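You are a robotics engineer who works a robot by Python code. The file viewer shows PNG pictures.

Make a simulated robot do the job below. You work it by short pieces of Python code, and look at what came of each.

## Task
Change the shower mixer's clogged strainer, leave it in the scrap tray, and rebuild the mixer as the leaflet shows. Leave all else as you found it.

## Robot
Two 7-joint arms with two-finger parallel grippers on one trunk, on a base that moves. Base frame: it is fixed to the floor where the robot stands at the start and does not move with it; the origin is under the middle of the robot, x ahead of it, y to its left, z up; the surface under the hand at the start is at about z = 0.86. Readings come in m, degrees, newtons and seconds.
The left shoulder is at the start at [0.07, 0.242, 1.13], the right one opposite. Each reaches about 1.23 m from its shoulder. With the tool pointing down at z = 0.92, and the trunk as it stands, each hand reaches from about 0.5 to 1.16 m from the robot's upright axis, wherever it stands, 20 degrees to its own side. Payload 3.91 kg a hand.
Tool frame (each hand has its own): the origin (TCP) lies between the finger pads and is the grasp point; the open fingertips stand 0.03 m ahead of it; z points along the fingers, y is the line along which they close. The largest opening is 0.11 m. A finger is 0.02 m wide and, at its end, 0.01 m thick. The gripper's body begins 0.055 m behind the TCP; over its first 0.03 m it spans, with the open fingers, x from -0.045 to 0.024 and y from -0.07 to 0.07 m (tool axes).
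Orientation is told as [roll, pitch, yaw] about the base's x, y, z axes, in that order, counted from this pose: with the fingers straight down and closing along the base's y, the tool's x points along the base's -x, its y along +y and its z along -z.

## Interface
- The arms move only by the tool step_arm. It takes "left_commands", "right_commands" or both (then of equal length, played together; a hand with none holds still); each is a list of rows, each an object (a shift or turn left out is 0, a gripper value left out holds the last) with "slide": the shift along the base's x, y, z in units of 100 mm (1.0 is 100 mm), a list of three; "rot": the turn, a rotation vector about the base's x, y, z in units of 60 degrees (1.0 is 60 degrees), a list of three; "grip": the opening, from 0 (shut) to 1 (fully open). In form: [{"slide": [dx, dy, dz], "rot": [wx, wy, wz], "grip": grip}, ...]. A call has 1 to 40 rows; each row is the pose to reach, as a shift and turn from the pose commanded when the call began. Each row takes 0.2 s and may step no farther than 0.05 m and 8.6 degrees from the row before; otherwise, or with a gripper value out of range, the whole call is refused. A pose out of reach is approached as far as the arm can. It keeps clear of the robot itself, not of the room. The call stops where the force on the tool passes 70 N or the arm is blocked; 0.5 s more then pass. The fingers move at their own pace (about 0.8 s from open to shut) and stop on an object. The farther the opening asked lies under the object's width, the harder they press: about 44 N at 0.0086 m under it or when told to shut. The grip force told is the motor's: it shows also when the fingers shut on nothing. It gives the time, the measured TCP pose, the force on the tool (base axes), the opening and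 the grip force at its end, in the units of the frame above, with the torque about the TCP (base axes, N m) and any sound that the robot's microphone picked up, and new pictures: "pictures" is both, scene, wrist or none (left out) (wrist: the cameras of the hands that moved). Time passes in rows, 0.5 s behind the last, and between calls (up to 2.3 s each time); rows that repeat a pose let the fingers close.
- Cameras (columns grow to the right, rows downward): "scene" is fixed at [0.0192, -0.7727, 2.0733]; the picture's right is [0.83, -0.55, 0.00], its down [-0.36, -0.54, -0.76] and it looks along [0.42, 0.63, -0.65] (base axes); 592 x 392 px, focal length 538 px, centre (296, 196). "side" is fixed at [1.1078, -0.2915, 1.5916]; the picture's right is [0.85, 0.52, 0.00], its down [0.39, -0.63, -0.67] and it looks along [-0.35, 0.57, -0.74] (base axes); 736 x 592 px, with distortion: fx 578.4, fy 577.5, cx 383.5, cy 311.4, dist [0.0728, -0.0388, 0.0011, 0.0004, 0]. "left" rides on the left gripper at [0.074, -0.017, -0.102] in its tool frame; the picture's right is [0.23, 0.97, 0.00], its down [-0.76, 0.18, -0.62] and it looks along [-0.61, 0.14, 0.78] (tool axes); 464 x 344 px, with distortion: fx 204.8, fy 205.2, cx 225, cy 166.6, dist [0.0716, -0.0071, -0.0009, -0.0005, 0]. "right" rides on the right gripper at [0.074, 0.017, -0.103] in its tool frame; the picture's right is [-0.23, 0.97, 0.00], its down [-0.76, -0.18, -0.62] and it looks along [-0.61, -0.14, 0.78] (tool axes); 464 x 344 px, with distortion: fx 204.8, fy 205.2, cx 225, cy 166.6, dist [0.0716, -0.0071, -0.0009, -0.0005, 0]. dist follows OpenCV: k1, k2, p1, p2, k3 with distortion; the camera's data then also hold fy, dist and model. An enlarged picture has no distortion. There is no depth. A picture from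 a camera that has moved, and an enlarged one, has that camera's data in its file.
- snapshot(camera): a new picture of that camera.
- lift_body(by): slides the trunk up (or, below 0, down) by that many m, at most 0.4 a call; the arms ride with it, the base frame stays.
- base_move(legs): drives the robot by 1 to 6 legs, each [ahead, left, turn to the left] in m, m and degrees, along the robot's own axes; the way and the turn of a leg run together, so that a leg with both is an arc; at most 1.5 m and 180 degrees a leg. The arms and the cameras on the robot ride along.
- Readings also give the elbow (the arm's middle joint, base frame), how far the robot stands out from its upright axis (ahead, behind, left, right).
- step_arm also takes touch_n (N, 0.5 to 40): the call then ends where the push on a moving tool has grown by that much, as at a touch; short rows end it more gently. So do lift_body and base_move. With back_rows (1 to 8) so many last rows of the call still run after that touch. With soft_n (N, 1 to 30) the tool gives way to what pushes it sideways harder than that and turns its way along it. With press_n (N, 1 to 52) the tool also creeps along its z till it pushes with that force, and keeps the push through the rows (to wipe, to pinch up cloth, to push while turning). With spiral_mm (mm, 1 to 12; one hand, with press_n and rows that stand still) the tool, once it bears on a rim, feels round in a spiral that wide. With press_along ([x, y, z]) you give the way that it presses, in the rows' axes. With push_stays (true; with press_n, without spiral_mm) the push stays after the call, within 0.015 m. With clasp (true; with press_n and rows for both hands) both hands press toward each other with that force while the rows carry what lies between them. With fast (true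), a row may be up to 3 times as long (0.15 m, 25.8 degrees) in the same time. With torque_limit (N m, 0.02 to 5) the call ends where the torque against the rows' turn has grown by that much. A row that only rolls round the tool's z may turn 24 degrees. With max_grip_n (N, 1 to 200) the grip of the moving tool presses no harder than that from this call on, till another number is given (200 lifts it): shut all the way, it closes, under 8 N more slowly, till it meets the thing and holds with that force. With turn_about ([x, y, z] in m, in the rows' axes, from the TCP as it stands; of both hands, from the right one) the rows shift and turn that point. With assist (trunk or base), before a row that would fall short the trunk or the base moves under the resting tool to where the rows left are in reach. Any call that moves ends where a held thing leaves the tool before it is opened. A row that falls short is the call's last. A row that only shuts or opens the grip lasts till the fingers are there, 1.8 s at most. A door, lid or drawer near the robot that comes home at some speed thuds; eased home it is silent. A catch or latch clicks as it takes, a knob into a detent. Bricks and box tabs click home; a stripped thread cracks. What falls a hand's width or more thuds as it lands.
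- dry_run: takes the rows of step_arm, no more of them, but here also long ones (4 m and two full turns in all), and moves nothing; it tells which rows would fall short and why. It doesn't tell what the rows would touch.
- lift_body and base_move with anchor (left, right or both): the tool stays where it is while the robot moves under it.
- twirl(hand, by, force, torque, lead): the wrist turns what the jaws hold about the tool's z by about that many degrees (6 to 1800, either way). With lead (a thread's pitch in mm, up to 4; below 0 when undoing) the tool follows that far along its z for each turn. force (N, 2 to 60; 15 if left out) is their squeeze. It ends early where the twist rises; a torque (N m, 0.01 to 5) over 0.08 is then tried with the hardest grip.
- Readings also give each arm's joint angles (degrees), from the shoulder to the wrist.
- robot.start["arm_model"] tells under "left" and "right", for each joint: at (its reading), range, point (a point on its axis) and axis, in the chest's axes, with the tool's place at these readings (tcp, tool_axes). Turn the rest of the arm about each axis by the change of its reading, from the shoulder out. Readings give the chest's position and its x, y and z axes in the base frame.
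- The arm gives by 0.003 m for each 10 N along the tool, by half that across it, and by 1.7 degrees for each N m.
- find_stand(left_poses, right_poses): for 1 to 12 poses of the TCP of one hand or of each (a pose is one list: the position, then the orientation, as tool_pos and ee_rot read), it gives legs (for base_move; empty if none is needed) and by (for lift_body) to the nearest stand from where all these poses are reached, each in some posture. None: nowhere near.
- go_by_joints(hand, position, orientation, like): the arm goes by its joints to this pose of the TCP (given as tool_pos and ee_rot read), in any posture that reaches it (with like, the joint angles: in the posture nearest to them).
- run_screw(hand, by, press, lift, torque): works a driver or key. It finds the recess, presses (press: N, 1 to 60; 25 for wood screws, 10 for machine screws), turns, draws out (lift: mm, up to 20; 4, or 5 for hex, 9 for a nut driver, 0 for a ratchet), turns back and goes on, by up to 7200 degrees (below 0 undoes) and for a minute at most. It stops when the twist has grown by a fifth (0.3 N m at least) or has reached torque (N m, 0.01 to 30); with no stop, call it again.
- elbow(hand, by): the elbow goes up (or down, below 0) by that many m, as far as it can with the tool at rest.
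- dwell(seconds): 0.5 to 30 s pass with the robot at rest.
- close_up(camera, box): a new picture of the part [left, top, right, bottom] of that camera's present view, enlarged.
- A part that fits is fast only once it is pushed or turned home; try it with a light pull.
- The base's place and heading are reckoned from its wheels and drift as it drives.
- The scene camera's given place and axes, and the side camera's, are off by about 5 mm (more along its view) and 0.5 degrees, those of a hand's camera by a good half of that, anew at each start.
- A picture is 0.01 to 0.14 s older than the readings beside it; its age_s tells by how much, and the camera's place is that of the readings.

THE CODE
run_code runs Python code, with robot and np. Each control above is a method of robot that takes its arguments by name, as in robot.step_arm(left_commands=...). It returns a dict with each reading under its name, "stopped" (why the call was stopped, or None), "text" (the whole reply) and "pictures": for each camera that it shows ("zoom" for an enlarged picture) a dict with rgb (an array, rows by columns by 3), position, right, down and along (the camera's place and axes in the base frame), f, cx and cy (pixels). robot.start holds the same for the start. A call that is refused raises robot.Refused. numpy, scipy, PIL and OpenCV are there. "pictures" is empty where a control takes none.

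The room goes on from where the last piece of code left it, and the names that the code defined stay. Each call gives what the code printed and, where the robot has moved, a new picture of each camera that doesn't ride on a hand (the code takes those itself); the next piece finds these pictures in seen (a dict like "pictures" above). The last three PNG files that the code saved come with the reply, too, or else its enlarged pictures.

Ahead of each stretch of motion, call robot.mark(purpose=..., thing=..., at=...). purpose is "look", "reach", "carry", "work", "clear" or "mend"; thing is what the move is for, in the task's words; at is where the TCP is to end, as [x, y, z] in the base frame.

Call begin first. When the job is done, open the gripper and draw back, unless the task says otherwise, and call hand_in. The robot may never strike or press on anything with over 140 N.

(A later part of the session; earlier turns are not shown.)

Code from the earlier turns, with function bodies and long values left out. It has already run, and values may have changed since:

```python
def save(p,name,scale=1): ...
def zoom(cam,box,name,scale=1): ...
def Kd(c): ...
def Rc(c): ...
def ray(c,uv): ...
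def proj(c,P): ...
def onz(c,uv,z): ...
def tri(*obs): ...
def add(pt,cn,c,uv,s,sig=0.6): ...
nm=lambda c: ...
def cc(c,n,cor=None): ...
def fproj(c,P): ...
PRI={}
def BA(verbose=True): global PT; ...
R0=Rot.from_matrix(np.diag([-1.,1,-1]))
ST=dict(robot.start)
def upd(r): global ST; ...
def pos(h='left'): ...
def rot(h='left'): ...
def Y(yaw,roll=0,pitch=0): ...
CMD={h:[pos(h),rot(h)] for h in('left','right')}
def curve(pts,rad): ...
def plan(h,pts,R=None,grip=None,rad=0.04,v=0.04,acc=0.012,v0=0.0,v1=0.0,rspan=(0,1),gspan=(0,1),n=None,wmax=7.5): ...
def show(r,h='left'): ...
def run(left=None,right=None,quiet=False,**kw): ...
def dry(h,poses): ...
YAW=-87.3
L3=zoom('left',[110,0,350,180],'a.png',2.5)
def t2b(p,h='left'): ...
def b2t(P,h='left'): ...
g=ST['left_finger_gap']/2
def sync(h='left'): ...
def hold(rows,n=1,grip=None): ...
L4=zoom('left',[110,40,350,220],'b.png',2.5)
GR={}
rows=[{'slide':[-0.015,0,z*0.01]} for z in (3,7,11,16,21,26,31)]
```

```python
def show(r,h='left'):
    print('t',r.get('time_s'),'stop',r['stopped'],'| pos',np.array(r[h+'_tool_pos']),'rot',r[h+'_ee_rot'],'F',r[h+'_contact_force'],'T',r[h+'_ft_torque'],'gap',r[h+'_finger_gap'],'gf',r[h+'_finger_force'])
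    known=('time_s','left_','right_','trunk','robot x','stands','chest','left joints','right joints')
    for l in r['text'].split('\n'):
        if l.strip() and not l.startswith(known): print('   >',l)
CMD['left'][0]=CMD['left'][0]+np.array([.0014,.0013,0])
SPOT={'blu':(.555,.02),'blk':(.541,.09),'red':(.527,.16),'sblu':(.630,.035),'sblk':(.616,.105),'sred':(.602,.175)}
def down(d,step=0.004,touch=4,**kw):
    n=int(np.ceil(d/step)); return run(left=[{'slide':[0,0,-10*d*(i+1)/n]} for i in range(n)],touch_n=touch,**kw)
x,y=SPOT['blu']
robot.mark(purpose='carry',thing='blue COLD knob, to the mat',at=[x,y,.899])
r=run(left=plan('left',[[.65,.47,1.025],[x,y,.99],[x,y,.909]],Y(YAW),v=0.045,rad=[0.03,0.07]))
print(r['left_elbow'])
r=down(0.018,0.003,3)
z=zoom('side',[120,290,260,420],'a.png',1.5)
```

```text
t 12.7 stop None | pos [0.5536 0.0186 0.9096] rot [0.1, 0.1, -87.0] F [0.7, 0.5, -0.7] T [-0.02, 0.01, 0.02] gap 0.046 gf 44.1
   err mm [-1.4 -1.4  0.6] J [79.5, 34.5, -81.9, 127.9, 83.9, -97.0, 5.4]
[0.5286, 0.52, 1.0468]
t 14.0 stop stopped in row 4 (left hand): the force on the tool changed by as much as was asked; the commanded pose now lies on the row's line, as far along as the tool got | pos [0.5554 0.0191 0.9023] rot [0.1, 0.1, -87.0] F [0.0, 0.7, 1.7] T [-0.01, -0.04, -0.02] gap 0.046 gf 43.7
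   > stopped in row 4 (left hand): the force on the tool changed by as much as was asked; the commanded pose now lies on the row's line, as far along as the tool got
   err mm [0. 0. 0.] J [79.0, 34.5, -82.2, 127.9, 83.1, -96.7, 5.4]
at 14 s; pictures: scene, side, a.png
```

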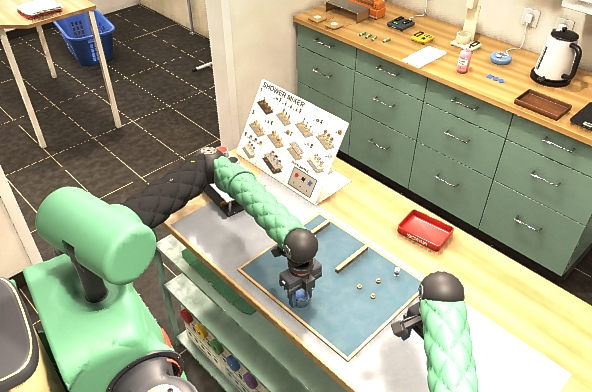

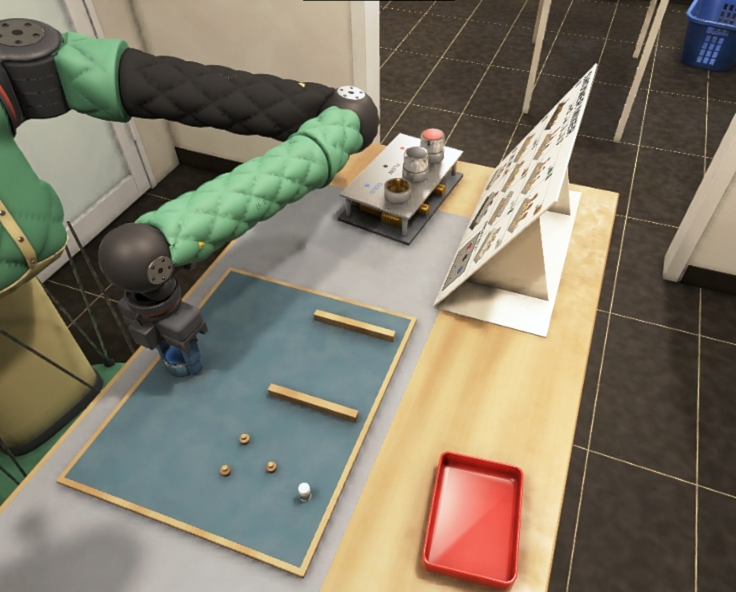

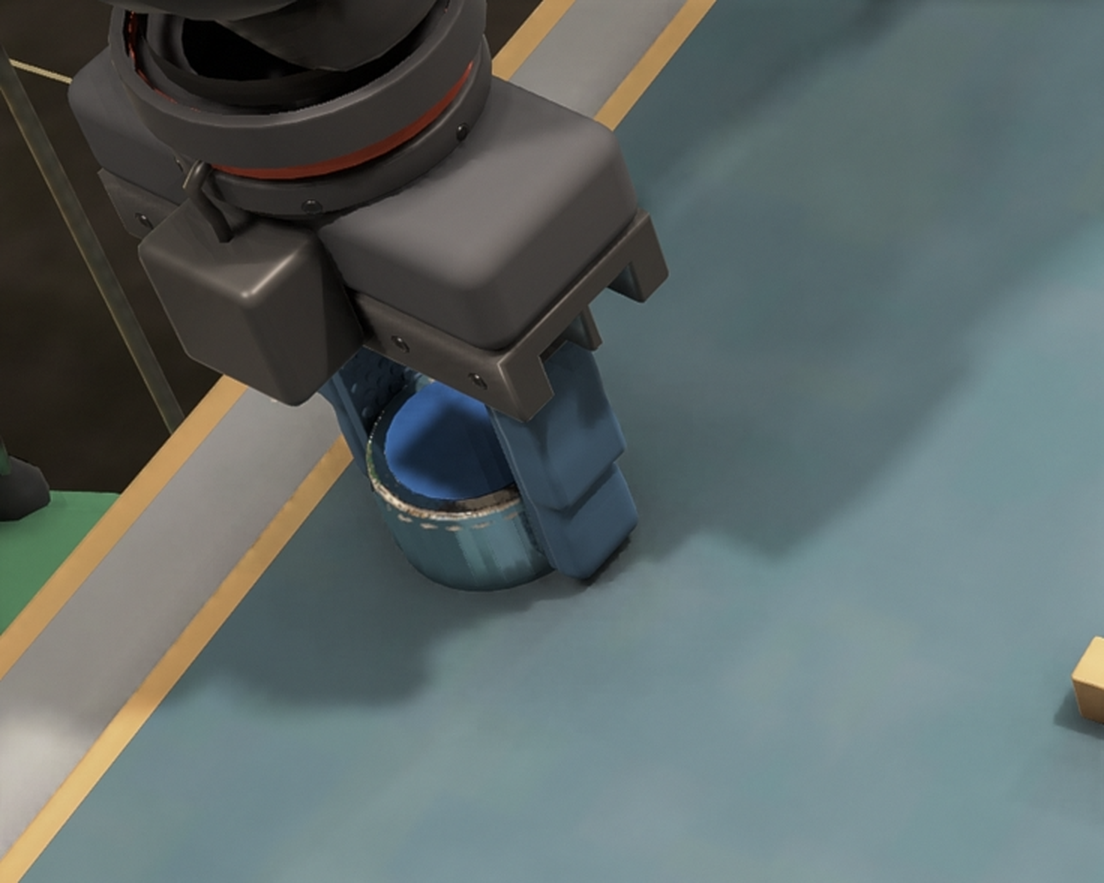

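```python
PL={}
PL['blu']=dict(p=pos(),R=rot())
OFF=np.array([-.0008,-.0003,0])
AX={k:PT[k][:2]+OFF[:2] for k in('blu','blk','red')}
def setgrip(g,h='left',**kw): return run(**{h:[{'slide':[0,0,0],'grip':g}]},**kw)
robot.mark(purpose='clear',thing='blue COLD knob',at=list(pos()))
r=setgrip(0.6)
p=pos();x,y=AX['blk']
robot.mark(purpose='reach',thing='black FLOW knob',at=[x,y,1.015])
r=run(left=plan('left',[[p[0],p[1],1.0],[x,y,1.06],[x,y,1.015]],Y(YAW),v=0.045,rad=[0.06,0.04]))
L5=zoom('left',[110,20,350,200],'a.png',2.5)
for k in('blk','dk','db'): print(k,fproj(cc(L5,'left'),PT[k])*2.5)
z=zoom('side',[120,290,260,420],'b.png',1)
```

```text
t 14.6 stop None | pos [0.5556 0.0193 0.9018] rot [0.1, 0.2, -87.0] F [0.2, 0.2, -0.7] T [0.01, 0.0, 0.04] gap 0.066 gf 0.1
   err mm [ 0.2  0.2 -0.5] J [78.9, 34.5, -82.3, 127.9, 83.1, -96.8, 5.4]
t 19.6 stop None | pos [0.6493 0.5796 1.0149] rot [-0.3, 0.1, -87.5] F [-0.9, 0.0, 0.1] T [0.01, -0.02, -0.02] gap 0.066 gf 0.1
   err mm [-0.8106 -0.0942 -0.1   ] J [77.0, 81.1, -67.1, 108.7, 91.1, -100.2, -60.2]
blk [589.5125 525.8768]
dk [224.338  314.3097]
db [215.5188 648.6241]
at 20 s; pictures: scene, side, a.png, b.png
```

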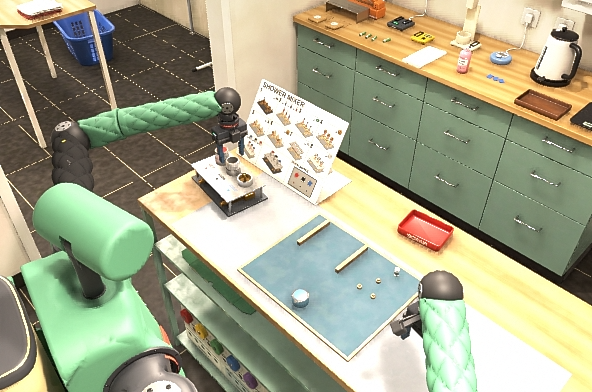

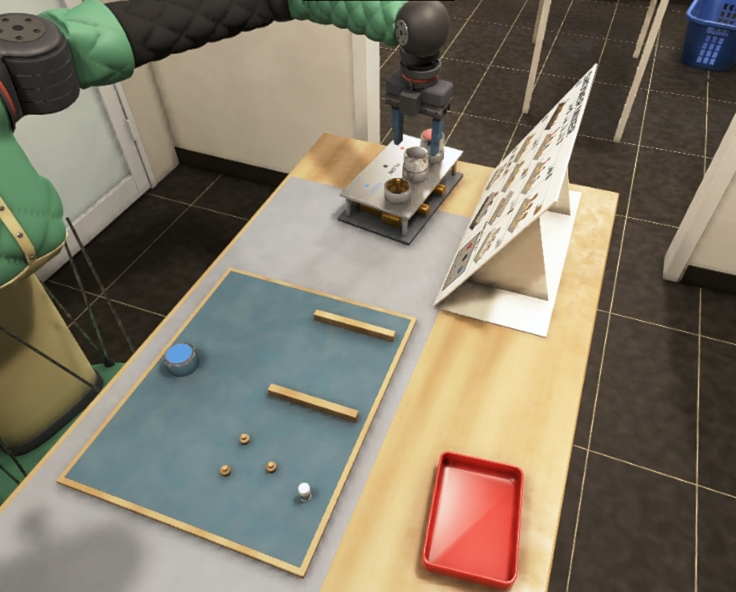

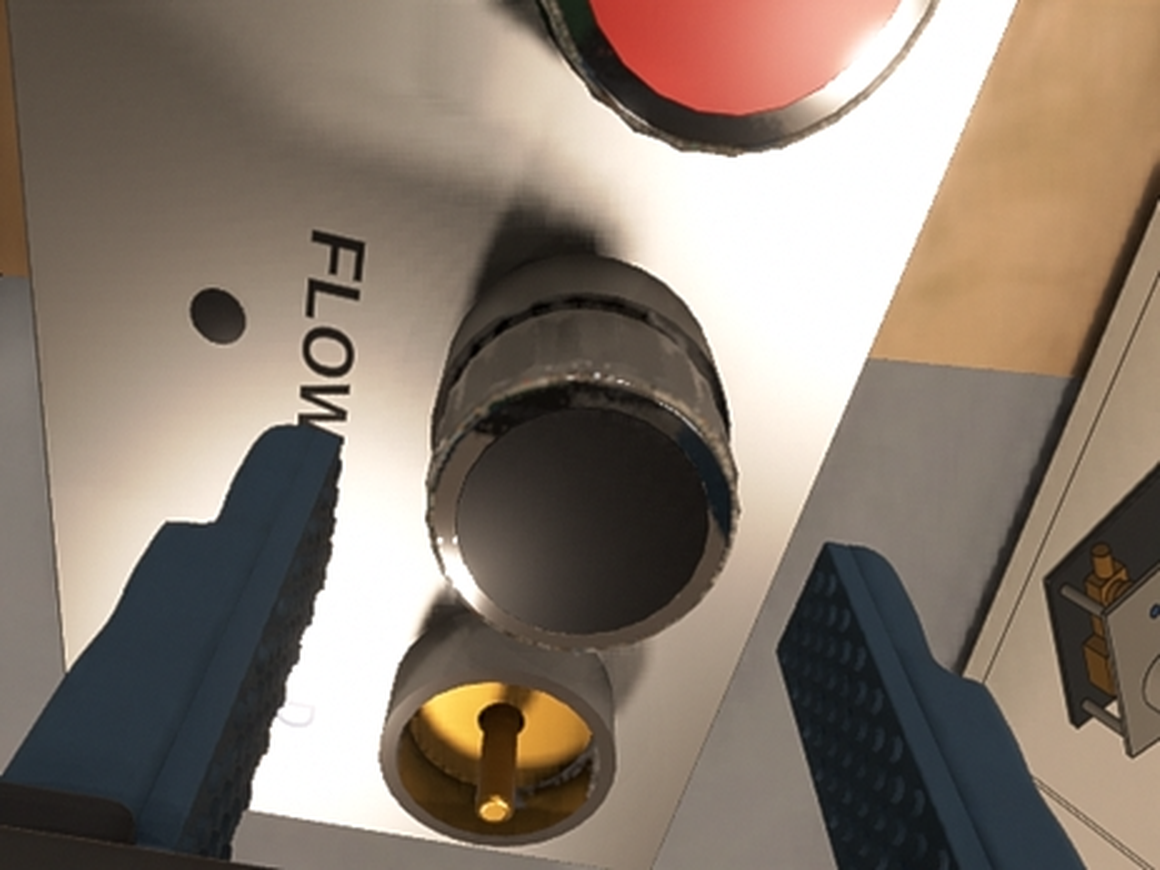

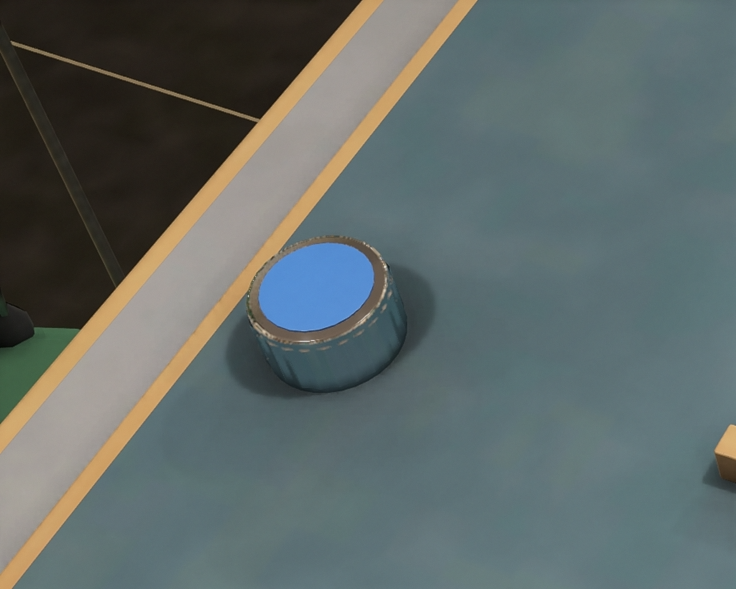

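```python
add('blk','left',L5,(582,527),2.5,0.8);add('dk','left',L5,(218,315.5),2.5,0.7)
def knob_off(k,name):
    x,y=AX[k]
    robot.mark(purpose='reach',thing=name,at=[x,y,.981])
    r=run(left=hold(plan('left',[[x,y,.981]],Y(YAW),v=0.02,acc=0.008),1)+[dict(plan('left',[[x,y,.981]],Y(YAW),n=1)[-1],grip=0.3)])
    assert 0.043<r['left_finger_gap']<0.049
    GR[k]=dict(p=pos(),R=rot(),c=CMD['left'][0].copy())
    robot.mark(purpose='work',thing=name+', pull it off its stem',at=[x,y,1.012])
    r=run(left=[{'slide':[0,0,z*0.01]} for z in (3,7,11,16,21,26,31)],touch_n=30)
    assert not r['stopped'] and r['left_finger_gap']>0.043
    return r
def to_mat(k,name,z,zc=1.025):
    p=CMD['left'][0];x,y=SPOT[k]
    robot.mark(purpose='carry',thing=name+', to the mat',at=[x,y,z])
    r=run(left=plan('left',[[p[0],p[1]-.02,zc],[p[0]-.02,.42,zc],[x,y,.985],[x,y,z+.006]],Y(YAW),v=0.045,rad=[0.02,0.06,0.06]))
    r=down(0.012,0.003,3)
    assert r['stopped']
    PL[k]=dict(p=pos(),R=rot())
knob_off('blk','black FLOW knob')
to_mat('blk','black FLOW knob',.902)
```

```text
t 21.6 stop None | pos [0.651  0.5803 0.981 ] rot [-0.3, 0.1, -87.5] F [5.4, 0.9, 0.7] T [0.01, 0.08, -0.02] gap 0.0459 gf 43.6
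   err mm [0.8894 0.6058 0.    ] J [74.4, 81.4, -68.0, 108.9, 89.8, -97.0, -60.4]
t 23.5 stop None | pos [0.6484 0.5806 1.0119] rot [-0.3, 0.1, -87.5] F [-0.1, -0.5, 0.0] T [0.02, 0.01, 0.0] gap 0.0459 gf 44.4
   > heard: pop
   err mm [-1.7106  0.9058 -0.1   ] J [75.9, 81.1, -66.2, 108.8, 91.0, -100.0, -60.1]
t 28.0 stop None | pos [0.5394 0.0912 0.909 ] rot [-0.3, 0.2, -87.5] F [0.2, 0.2, -1.0] T [-0.02, 0.02, 0.02] gap 0.0459 gf 44.1
   err mm [-1.6  1.2  1. ] J [76.9, 43.3, -80.2, 132.7, 83.4, -97.0, 0.7]
t 29.4 stop stopped in row 4 (left hand): the force on the tool changed by as much as was asked; the commanded pose now lies on the row's line, as far along as the tool got | pos [0.5392 0.0903 0.9006] rot [-0.3, 0.2, -87.5] F [0.1, -0.2, 1.3] T [0.0, 0.02, -0.02] gap 0.0459 gf 43.9
   > stopped in row 4 (left hand): the force on the tool changed by as much as was asked; the commanded pose now lies on the row's line, as far along as the tool got
   err mm [0. 0. 0.] J [76.3, 43.2, -80.6, 132.5, 82.5, -96.7, 0.5]
at 29 s; pictures: scene, side
```

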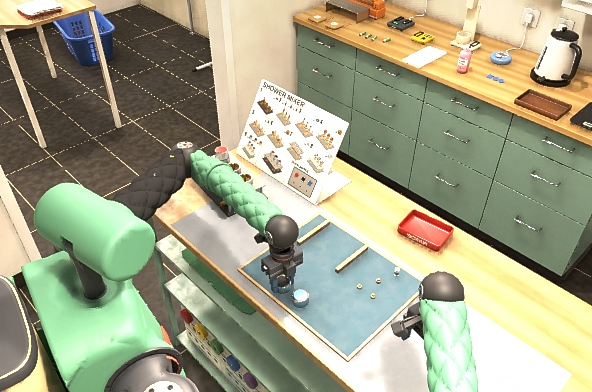

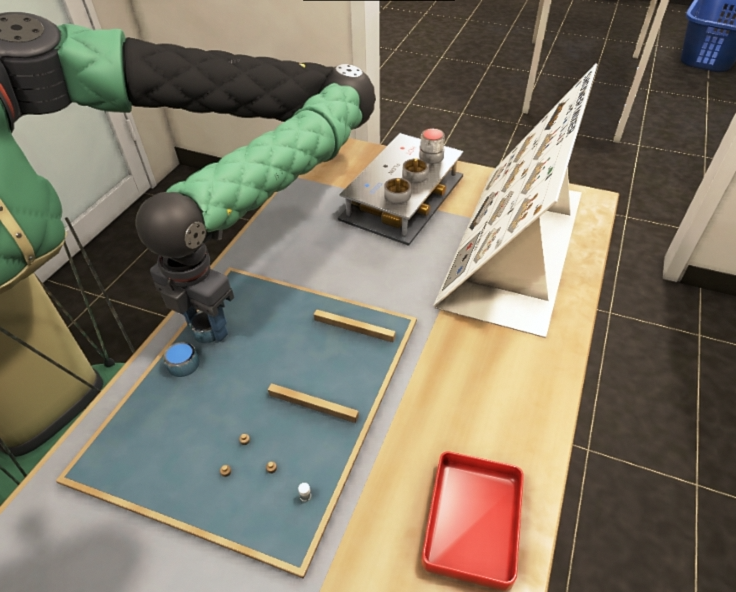

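```python
def leave_to(target,name,prev,g=0.6,zup=1.0,zmid=1.05,R=None,g2=None):
    robot.mark(purpose='clear',thing=prev,at=list(pos()))
    r=setgrip(g,quiet=True)
    p=CMD['left'][0];x,y,z=target
    robot.mark(purpose='reach',thing=name,at=[x,y,z])
    return run(left=plan('left',[[p[0],p[1],zup],[x,y,zmid],[x,y,z]],Y(YAW) if R is None else R,grip=g2,gspan=(0.3,0.8),rspan=(0.15,0.9),v=0.045,rad=[0.06,0.04]))
AX['red']=np.array([.6482,.6553])
leave_to([*AX['red'],1.012],'red HOT knob','black FLOW knob')
L6=zoom('left',[110,20,350,200],'a.png',2.5)
print(fproj(cc(L6,'left'),PT['red'])*2.5,fproj(cc(L6,'left'),PT['dr'])*2.5)
knob_off('red','red HOT knob')
to_mat('red','red HOT knob',.901)
```

```text
t 35.0 stop None | pos [0.6479 0.6564 1.0116] rot [0.1, 0.1, -87.5] F [-0.2, 0.4, 0.1] T [0.01, 0.0, -0.01] gap 0.0661 gf 0.0
   err mm [-0.3  1.1 -0.4] J [77.8, 84.1, -69.1, 103.0, 90.5, -98.4, -68.8]
[563.869 511.838] [196.1521 302.3263]
t 36.8 stop None | pos [0.6472 0.655  0.981 ] rot [-0.2, 0.0, -87.5] F [-5.7, 0.0, 0.5] T [0.0, 0.0, -0.02] gap 0.046 gf 44.1
   err mm [-1.  -0.3  0. ] J [75.4, 84.4, -70.1, 103.3, 89.8, -95.3, -68.9]
t 38.9 stop None | pos [0.6496 0.6553 1.0108] rot [-0.1, 0.0, -87.5] F [-0.1, 0.1, -0.9] T [-0.02, -0.03, -0.02] gap 0.0459 gf 43.7
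   > heard: pop
   err mm [ 1.4  0.  -1.2] J [76.9, 84.0, -68.2, 102.9, 90.4, -98.5, -68.8]
t 43.2 stop None | pos [0.5272 0.1606 0.907 ] rot [-0.1, 0.1, -87.5] F [0.1, -0.2, 0.0] T [0.02, -0.01, 0.0] gap 0.0459 gf 43.4
   err mm [0.2 0.6 0. ] J [74.2, 52.5, -77.9, 136.4, 82.5, -96.5, -5.1]
t 44.5 stop stopped in row 4 (left hand): the force on the tool changed by as much as was asked; the commanded pose now lies on the row's line, as far along as the tool got | pos [0.5274 0.1601 0.9014] rot [-0.1, 0.1, -87.5] F [-0.2, -0.3, 1.1] T [0.0, -0.02, 0.01] gap 0.0459 gf 44.2
   > stopped in row 4 (left hand): the force on the tool changed by as much as was asked; the commanded pose now lies on the row's line, as far along as the tool got
   err mm [0. 0. 0.] J [73.7, 52.4, -78.2, 136.2, 81.9, -96.2, -5.2]
at 45 s; pictures: scene, side, a.png
```

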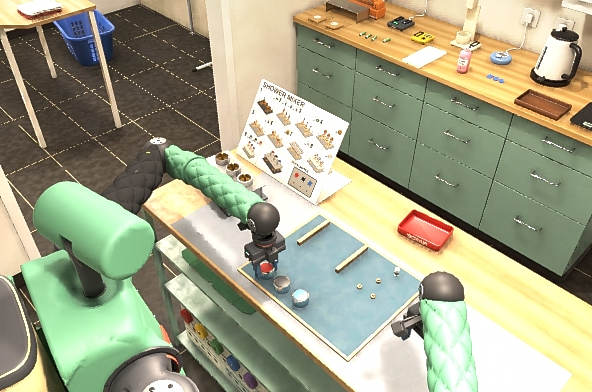

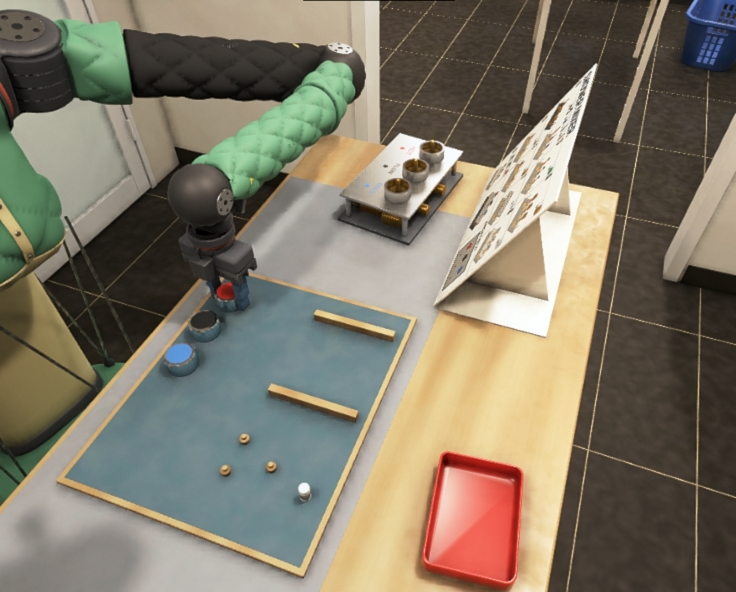

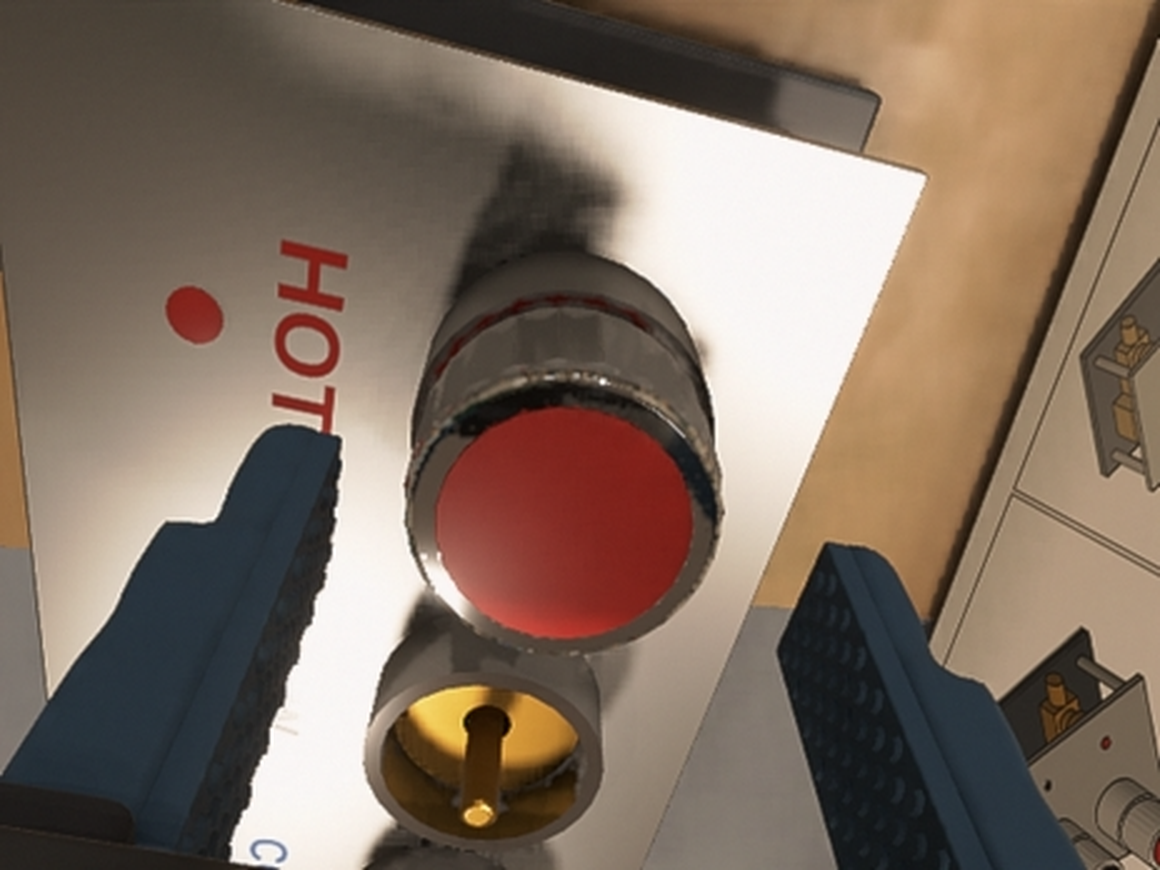

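```python
add('red','left',L6,(564,529),2.5,0.9);add('dr','left',L6,(194,314),2.5,0.9);add('c_fl','left',L6,(927,175),2.5,0.9)
add('blu','left',L4,(577,551),2.5,0.9);add('db','left',L4,(147.5,277.5),2.5,0.9)
BA()
for k in('blu','blk','red','db','dk','dr','c_nr','c_fr','c_nl','c_fl','st'): print(k,PT[k])
D4=zoom('side',[365,125,465,215],'a.png',1.5)
S4=zoom('scene',[195,135,275,200],'b.png',2)
```

```text
rms 0.6043010250480979
scene [-2.3789  0.561  -4.0761] [-0.1464  0.0663  0.0948]
side [-0.6793  0.8606  4.4326] [-0.3957 -0.1466  0.0338]
left [-2.8158 -2.3093  8.5383] [-0.1139  0.0316  0.1781]
right [2.2592 0.9931 4.1354] [-0.0178 -0.3431 -0.038 ]
big mfr scene [ 2.1584 -1.0919]
big blk left [2.2688 0.5005]
big db left [-2.0844 -0.6775]
blu [0.6545 0.505  0.9745]
blk [0.6504 0.5798 0.9746]
red [0.6473 0.6541 0.9755]
db [0.5881 0.5014 0.9238]
dk [0.5839 0.5765 0.924 ]
dr [0.5808 0.6507 0.9245]
c_nr [0.5579 0.4504 0.9234]
c_fr [0.7066 0.4576 0.9229]
c_nl [0.5459 0.6994 0.9234]
c_fl [0.695  0.7054 0.9248]
st [ 0.8464 -0.0545  0.8918]
at 45 s; pictures: a.png, b.png
```

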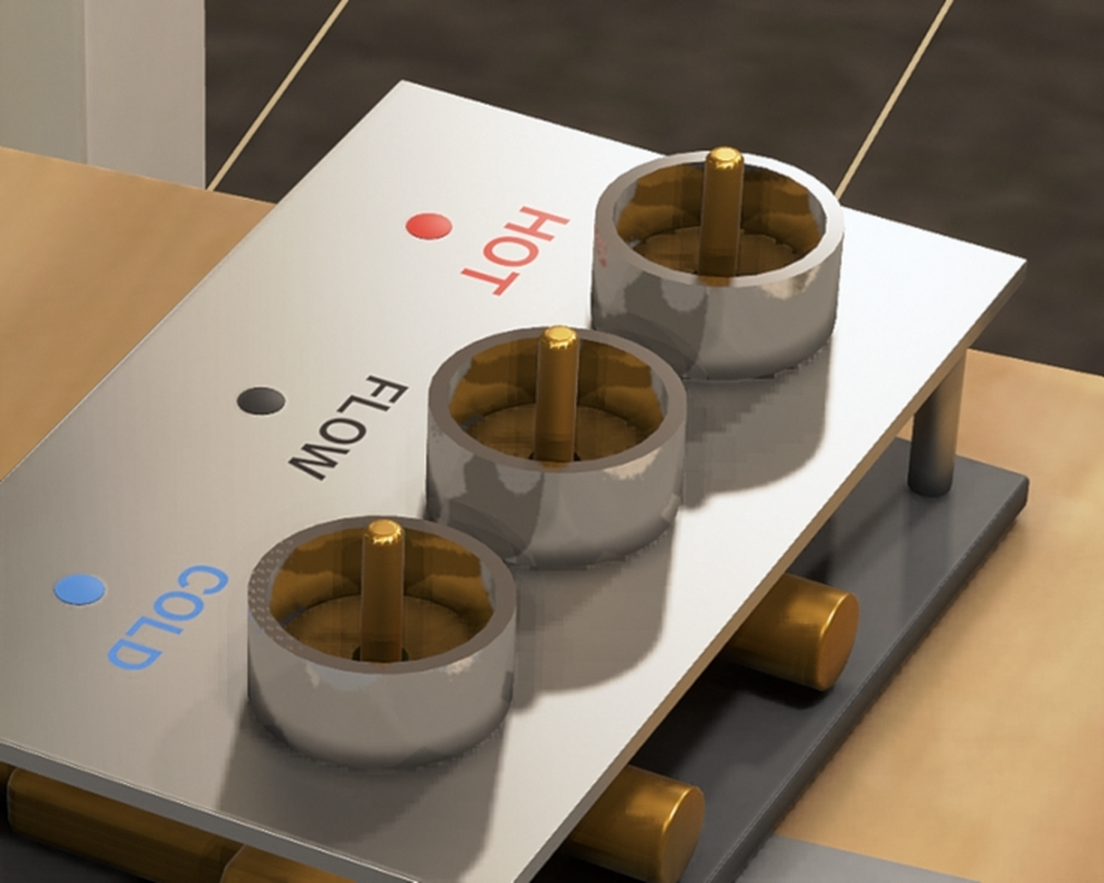

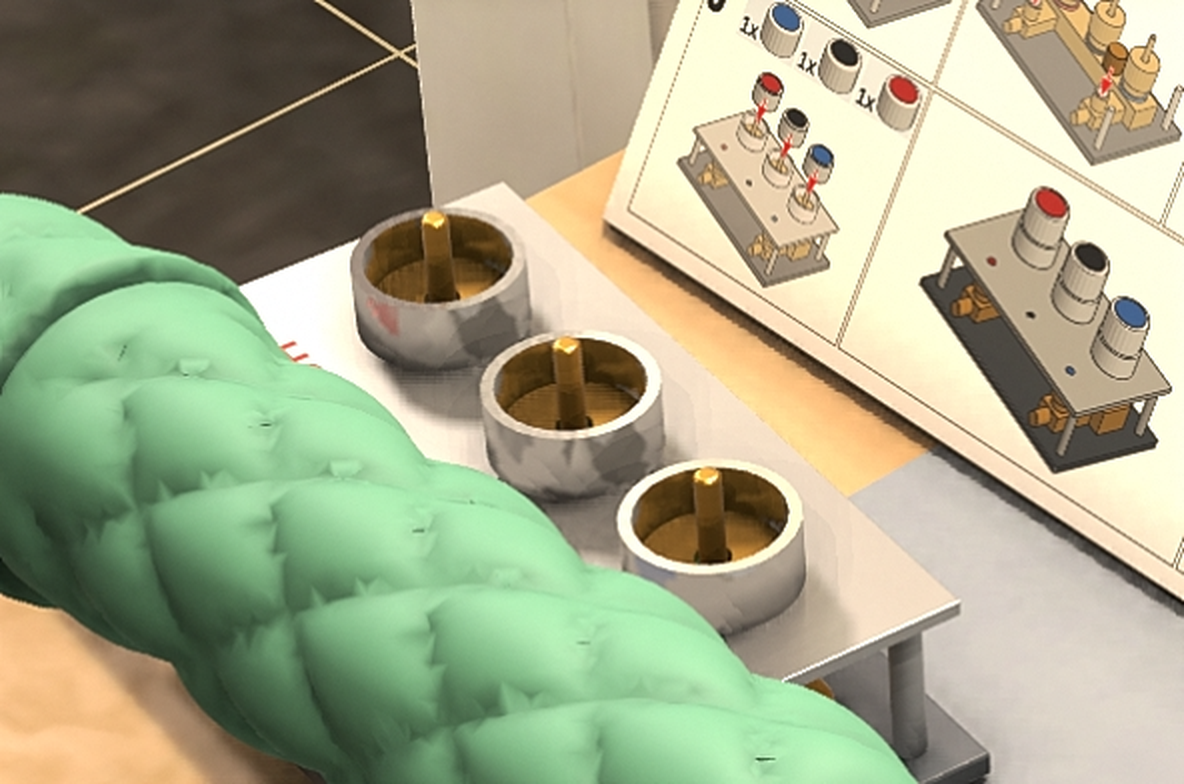

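```python
def T(*o):
    return tri(*[(cc(c,n),np.array(uv)/s) for c,n,uv,s in o])
for k,d,s in [('stem b',(383,529),(707,474)),('stem k',(560,334),(567,344)),('stem r',(725,156),(433,218)),('rim b',(382,594),(710,517)),('rim k',(558,399),(571,384)),('rim r',(720,218),(438,258))]:
    print(k,*T((D4,'side',d,1.5),(S4,'scene',s,2)))
AX['blu']=np.array([.6541,.505]);AX['blk']=np.array([.6507,.5799]);AX['red']=np.array([.6472,.6548])
leave_to([*AX['blu'],.985],'COLD sleeve','red HOT knob',g=0.62,zmid=1.04)
L7=zoom('left',[110,0,350,180],'a.png',2.5)
```

```text
stem b [0.6546 0.5046 0.9603] [0.0, 0.0]
stem k [0.651  0.5794 0.9602] [0.3, 0.3]
stem r [0.6475 0.6549 0.9599] [0.1, 0.1]
rim b [0.6546 0.5047 0.9452] [0.2, 0.2]
rim k [0.6512 0.5796 0.9455] [0.1, 0.1]
rim r [0.6475 0.6545 0.9457] [0.1, 0.1]
t 49.0 stop None | pos [0.6544 0.5044 0.9847] rot [0.3, -0.2, -87.1] F [-0.9, 1.3, 0.3] T [-0.02, -0.01, 0.01] gap 0.068 gf 0.0
   err mm [ 0.3 -0.6 -0.3] J [74.6, 77.3, -68.3, 113.6, 89.3, -96.7, -51.5]
at 49 s; pictures: scene, side, a.png
```

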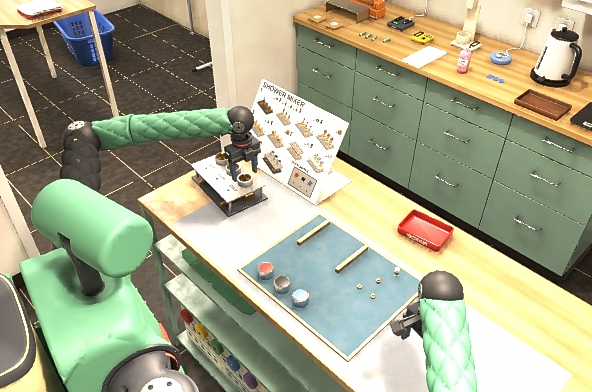

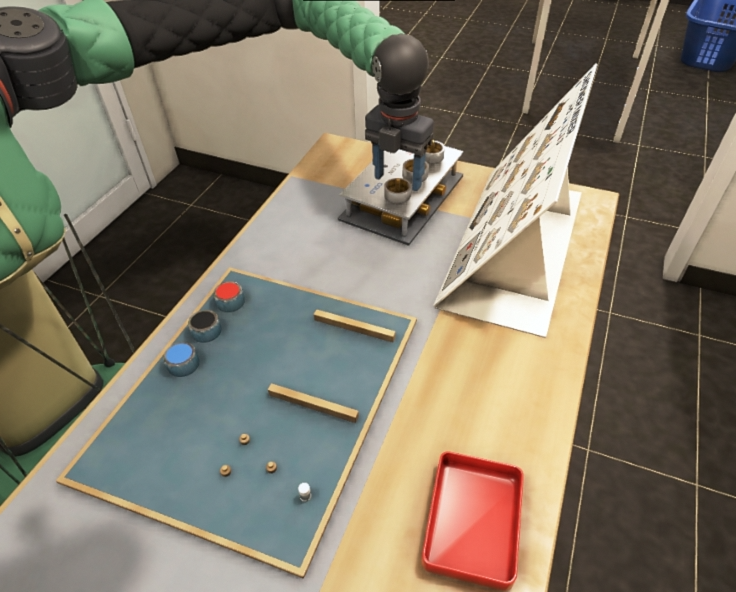

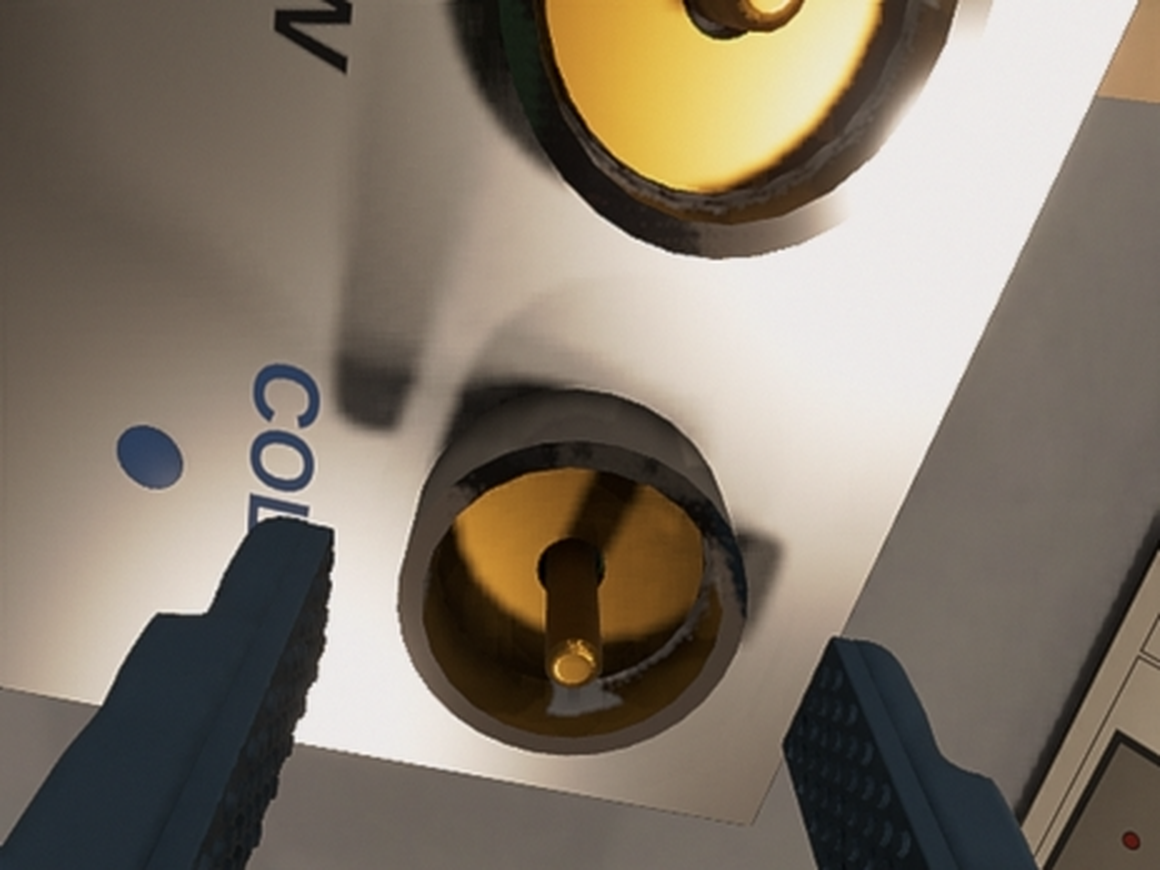

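```python
def grab(k,name,xy,z,g=0.3,R=None,**kw):
    x,y=xy; R=Y(YAW) if R is None else R
    robot.mark(purpose='reach',thing=name,at=[x,y,z])
    rows=plan('left',[[x,y,z]],R,v=0.02,acc=0.008)
    r=run(left=hold(hold(rows,1),1,grip=g),**kw)
    GR[k]=dict(p=pos(),R=rot(),c=CMD['left'][0].copy(),gap=r['left_finger_gap'])
    return r
grab('sblu','COLD sleeve',AX['blu'],.959)
robot.mark(purpose='work',thing='COLD sleeve, lift it off',at=[*AX['blu'],.975])
r=run(left=[{'slide':[0,0,z*0.01]} for z in (2,4,6,9,12,16)],touch_n=12)
z=zoom('side',[360,120,460,220],'a.png',1.5)
```

```text
t 50.6 stop None | pos [0.6542 0.5054 0.9578] rot [0.2, -0.3, -87.1] F [0.9, -0.6, 0.4] T [0.0, -0.01, 0.01] gap 0.0506 gf 44.0
   err mm [ 0.1  0.4 -1.2] J [72.6, 77.5, -69.1, 113.6, 87.9, -94.4, -51.7]
t 52.3 stop None | pos [0.654  0.5041 0.9743] rot [0.2, -0.3, -87.1] F [-0.2, -0.2, 0.2] T [0.01, -0.01, 0.04] gap 0.0506 gf 43.9
   err mm [-0.1 -0.9 -0.7] J [73.4, 77.3, -68.2, 113.6, 88.7, -95.9, -51.6]
at 52 s; pictures: scene, side, a.png
```

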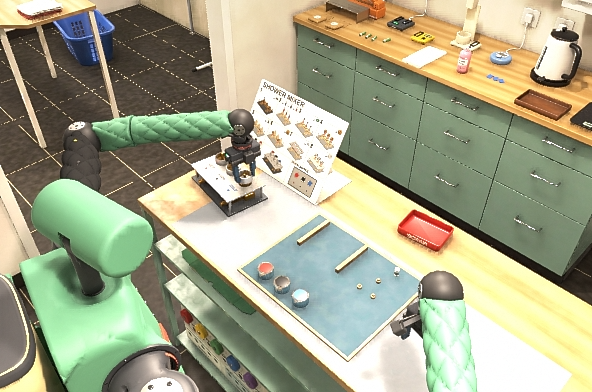

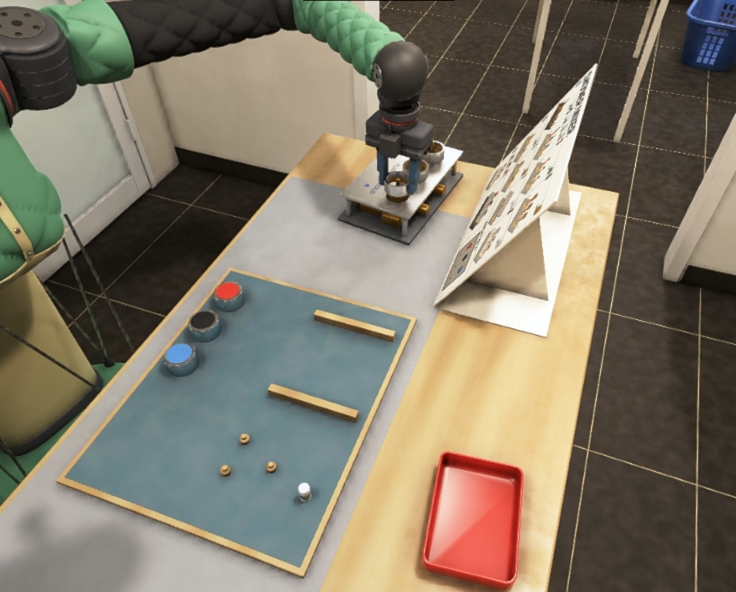

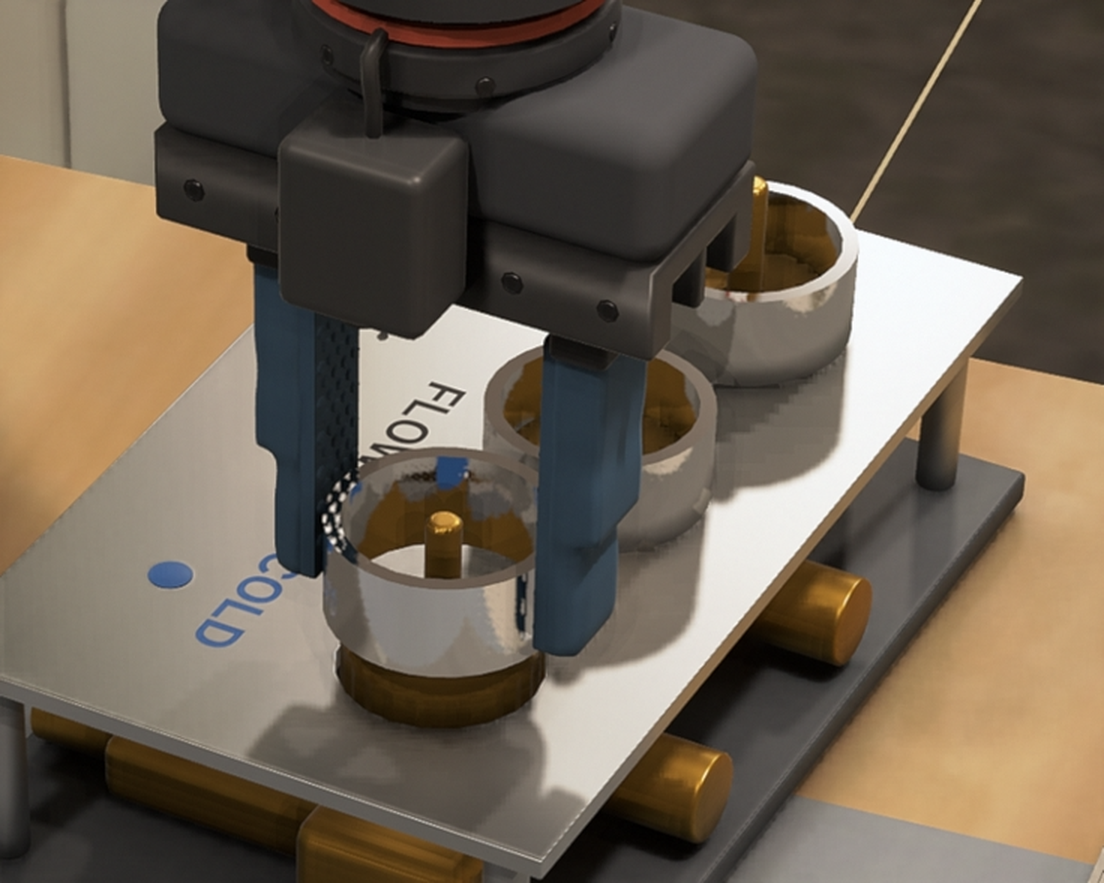

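```python
def to_mat(k,name,z,zc=1.025,zfree=1.005,d=0.014):
    p=CMD['left'][0];x,y=SPOT[k]
    robot.mark(purpose='carry',thing=name+', to the mat',at=[x,y,z])
    pts=[[p[0],p[1],zc],[x,y,.985],[x,y,z+.006]]
    r=run(left=plan('left',pts,Y(YAW),v=0.045,rad=[zc-zfree,0.06]))
    r=down(d,0.003,3)
    assert r['stopped']
    PL[k]=dict(p=pos(),R=rot())
to_mat('sblu','COLD sleeve',.901,zc=1.03)
D5=zoom('side',[365,150,445,220],'a.png',1.5)
```

```text
t 56.9 stop None | pos [0.6294 0.0342 0.9061] rot [0.3, -0.2, -87.1] F [0.6, 0.6, -0.1] T [0.03, -0.02, 0.01] gap 0.0506 gf 43.7
   err mm [-0.6 -0.8 -0.9] J [77.8, 35.5, -80.9, 119.8, 81.6, -96.2, -4.1]
t 58.1 stop stopped in row 4 (left hand): the force on the tool changed by as much as was asked; the commanded pose now lies on the row's line, as far along as the tool got | pos [0.6305 0.0354 0.9008] rot [0.2, -0.2, -87.1] F [-0.4, 0.4, 1.1] T [-0.03, -0.01, -0.02] gap 0.0506 gf 44.4
   > stopped in row 4 (left hand): the force on the tool changed by as much as was asked; the commanded pose now lies on the row's line, as far along as the tool got
   err mm [0. 0. 0.] J [77.4, 35.4, -81.1, 119.6, 81.1, -95.9, -4.2]
at 58 s; pictures: scene, side, a.png
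```

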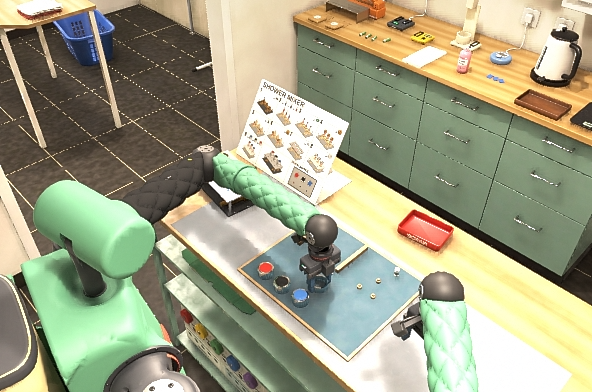

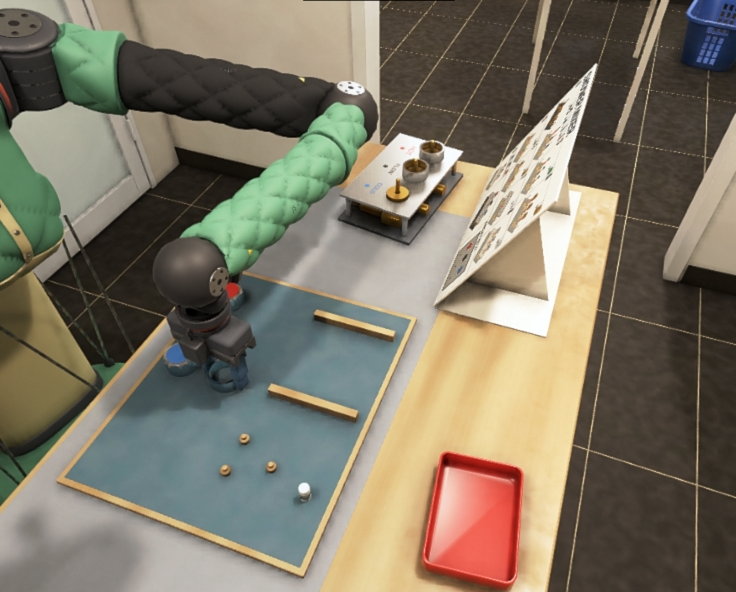

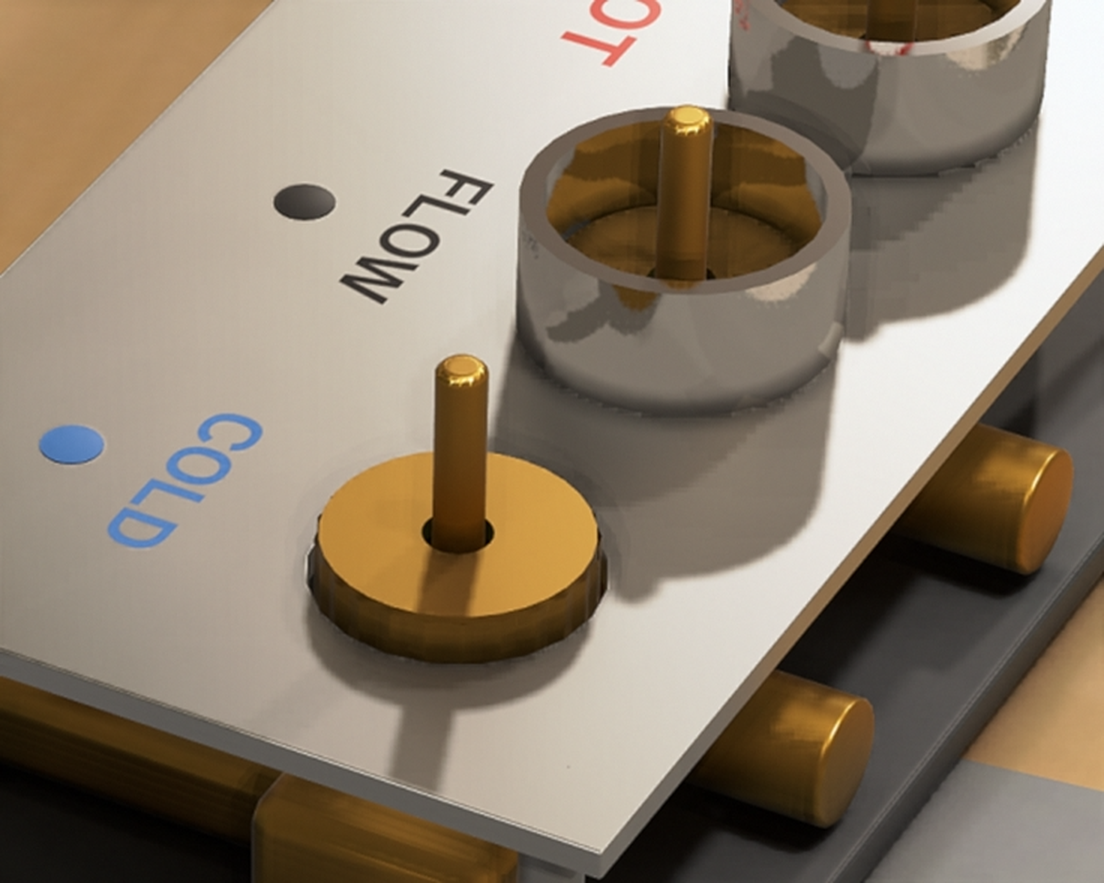

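```python
def leave_grab(k,name,prev,xy,z,gopen=0.62,gshut=0.3,zup=1.0,zmid=1.04):
    robot.mark(purpose='clear',thing=prev,at=list(pos()))
    setgrip(gopen,quiet=True)
    p=CMD['left'][0];x,y=xy
    robot.mark(purpose='reach',thing=name,at=[x,y,z])
    rows=plan('left',[[p[0],p[1],zup],[x,y,zmid],[x,y,z]],Y(YAW),v=0.045,acc=0.01,rad=[0.06,0.04])
    r=run(left=hold(hold(rows,1),1,grip=gshut))
    GR[k]=dict(p=pos(),R=rot(),c=CMD['left'][0].copy(),gap=r['left_finger_gap'])
    return r
r=leave_grab('sblk','FLOW sleeve','COLD sleeve',AX['blk'],.959)
assert abs(r['left_finger_gap']-.0506)<.002
to_mat('sblk','FLOW sleeve',.9015,zc=1.03)
r=leave_grab('sred','HOT sleeve','FLOW sleeve',AX['red'],.959)
assert abs(r['left_finger_gap']-.0506)<.002
to_mat('sred','HOT sleeve',.9015,zc=1.03)
D5=zoom('side',[330,120,470,245],'a.png',1.5)
S5=zoom('scene',[135,140,283,240],'b.png',2)
```

```text
t 64.6 stop None | pos [0.6499 0.5793 0.9571] rot [-0.3, 0.0, -87.1] F [-0.2, 0.1, -0.8] T [0.0, -0.01, 0.0] gap 0.0501 gf 44.4
   err mm [-0.8 -0.6 -1.9] J [71.3, 81.5, -68.6, 109.2, 88.3, -93.5, -60.0]
t 69.2 stop None | pos [0.6155 0.1045 0.9081] rot [0.0, -0.1, -87.2] F [-0.2, -0.7, 0.5] T [-0.02, 0.01, -0.01] gap 0.0501 gf 43.5
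   err mm [-0.5 -0.5  0.6] J [72.2, 42.8, -75.0, 124.0, 80.2, -99.2, -8.4]
t 70.6 stop stopped in row 5 (left hand): the force on the tool changed by as much as was asked; the commanded pose now lies on the row's line, as far along as the tool got | pos [0.6161 0.1046 0.9004] rot [0.0, -0.1, -87.2] F [0.6, -0.6, 1.7] T [-0.04, -0.07, 0.0] gap 0.0501 gf 43.7
   > stopped in row 5 (left hand): the force on the tool changed by as much as was asked; the commanded pose now lies on the row's line, as far along as the tool got
   err mm [0. 0. 0.] J [71.8, 42.7, -75.3, 123.9, 79.6, -98.9, -8.6]
t 76.9 stop None | pos [0.6483 0.654  0.9591] rot [-0.2, -0.1, -87.3] F [-0.9, 1.0, -0.2] T [-0.01, 0.04, -0.01] gap 0.0501 gf 43.5
   err mm [ 1.1 -0.8  0.1] J [73.7, 84.7, -71.6, 103.7, 89.0, -92.2, -68.4]
t 81.4 stop None | pos [0.6    0.1733 0.9079] rot [-0.2, 0.0, -87.3] F [0.5, -0.1, 0.6] T [0.01, -0.02, 0.02] gap 0.0501 gf 44.0
   err mm [-2.  -1.7  0.4] J [72.3, 51.3, -75.1, 127.4, 81.6, -97.2, -13.1]
t 82.8 stop stopped in row 4 (left hand): the force on the tool changed by as much as was asked; the commanded pose now lies on the row's line, as far along as the tool got | pos [0.6014 0.1751 0.9009] rot [-0.2, 0.0, -87.3] F [-0.9, 0.4, 1.6] T [-0.04, 0.0, 0.01] gap 0.0501 gf 44.3
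   > stopped in row 4 (left hand): the force on the tool changed by as much as was asked; the commanded pose now lies on the row's line, as far along as the tool got
   err mm [0. 0. 0.] J [71.8, 51.4, -75.3, 127.3, 80.9, -96.8, -13.3]
at 83 s; pictures: scene, side, a.png, b.png
```

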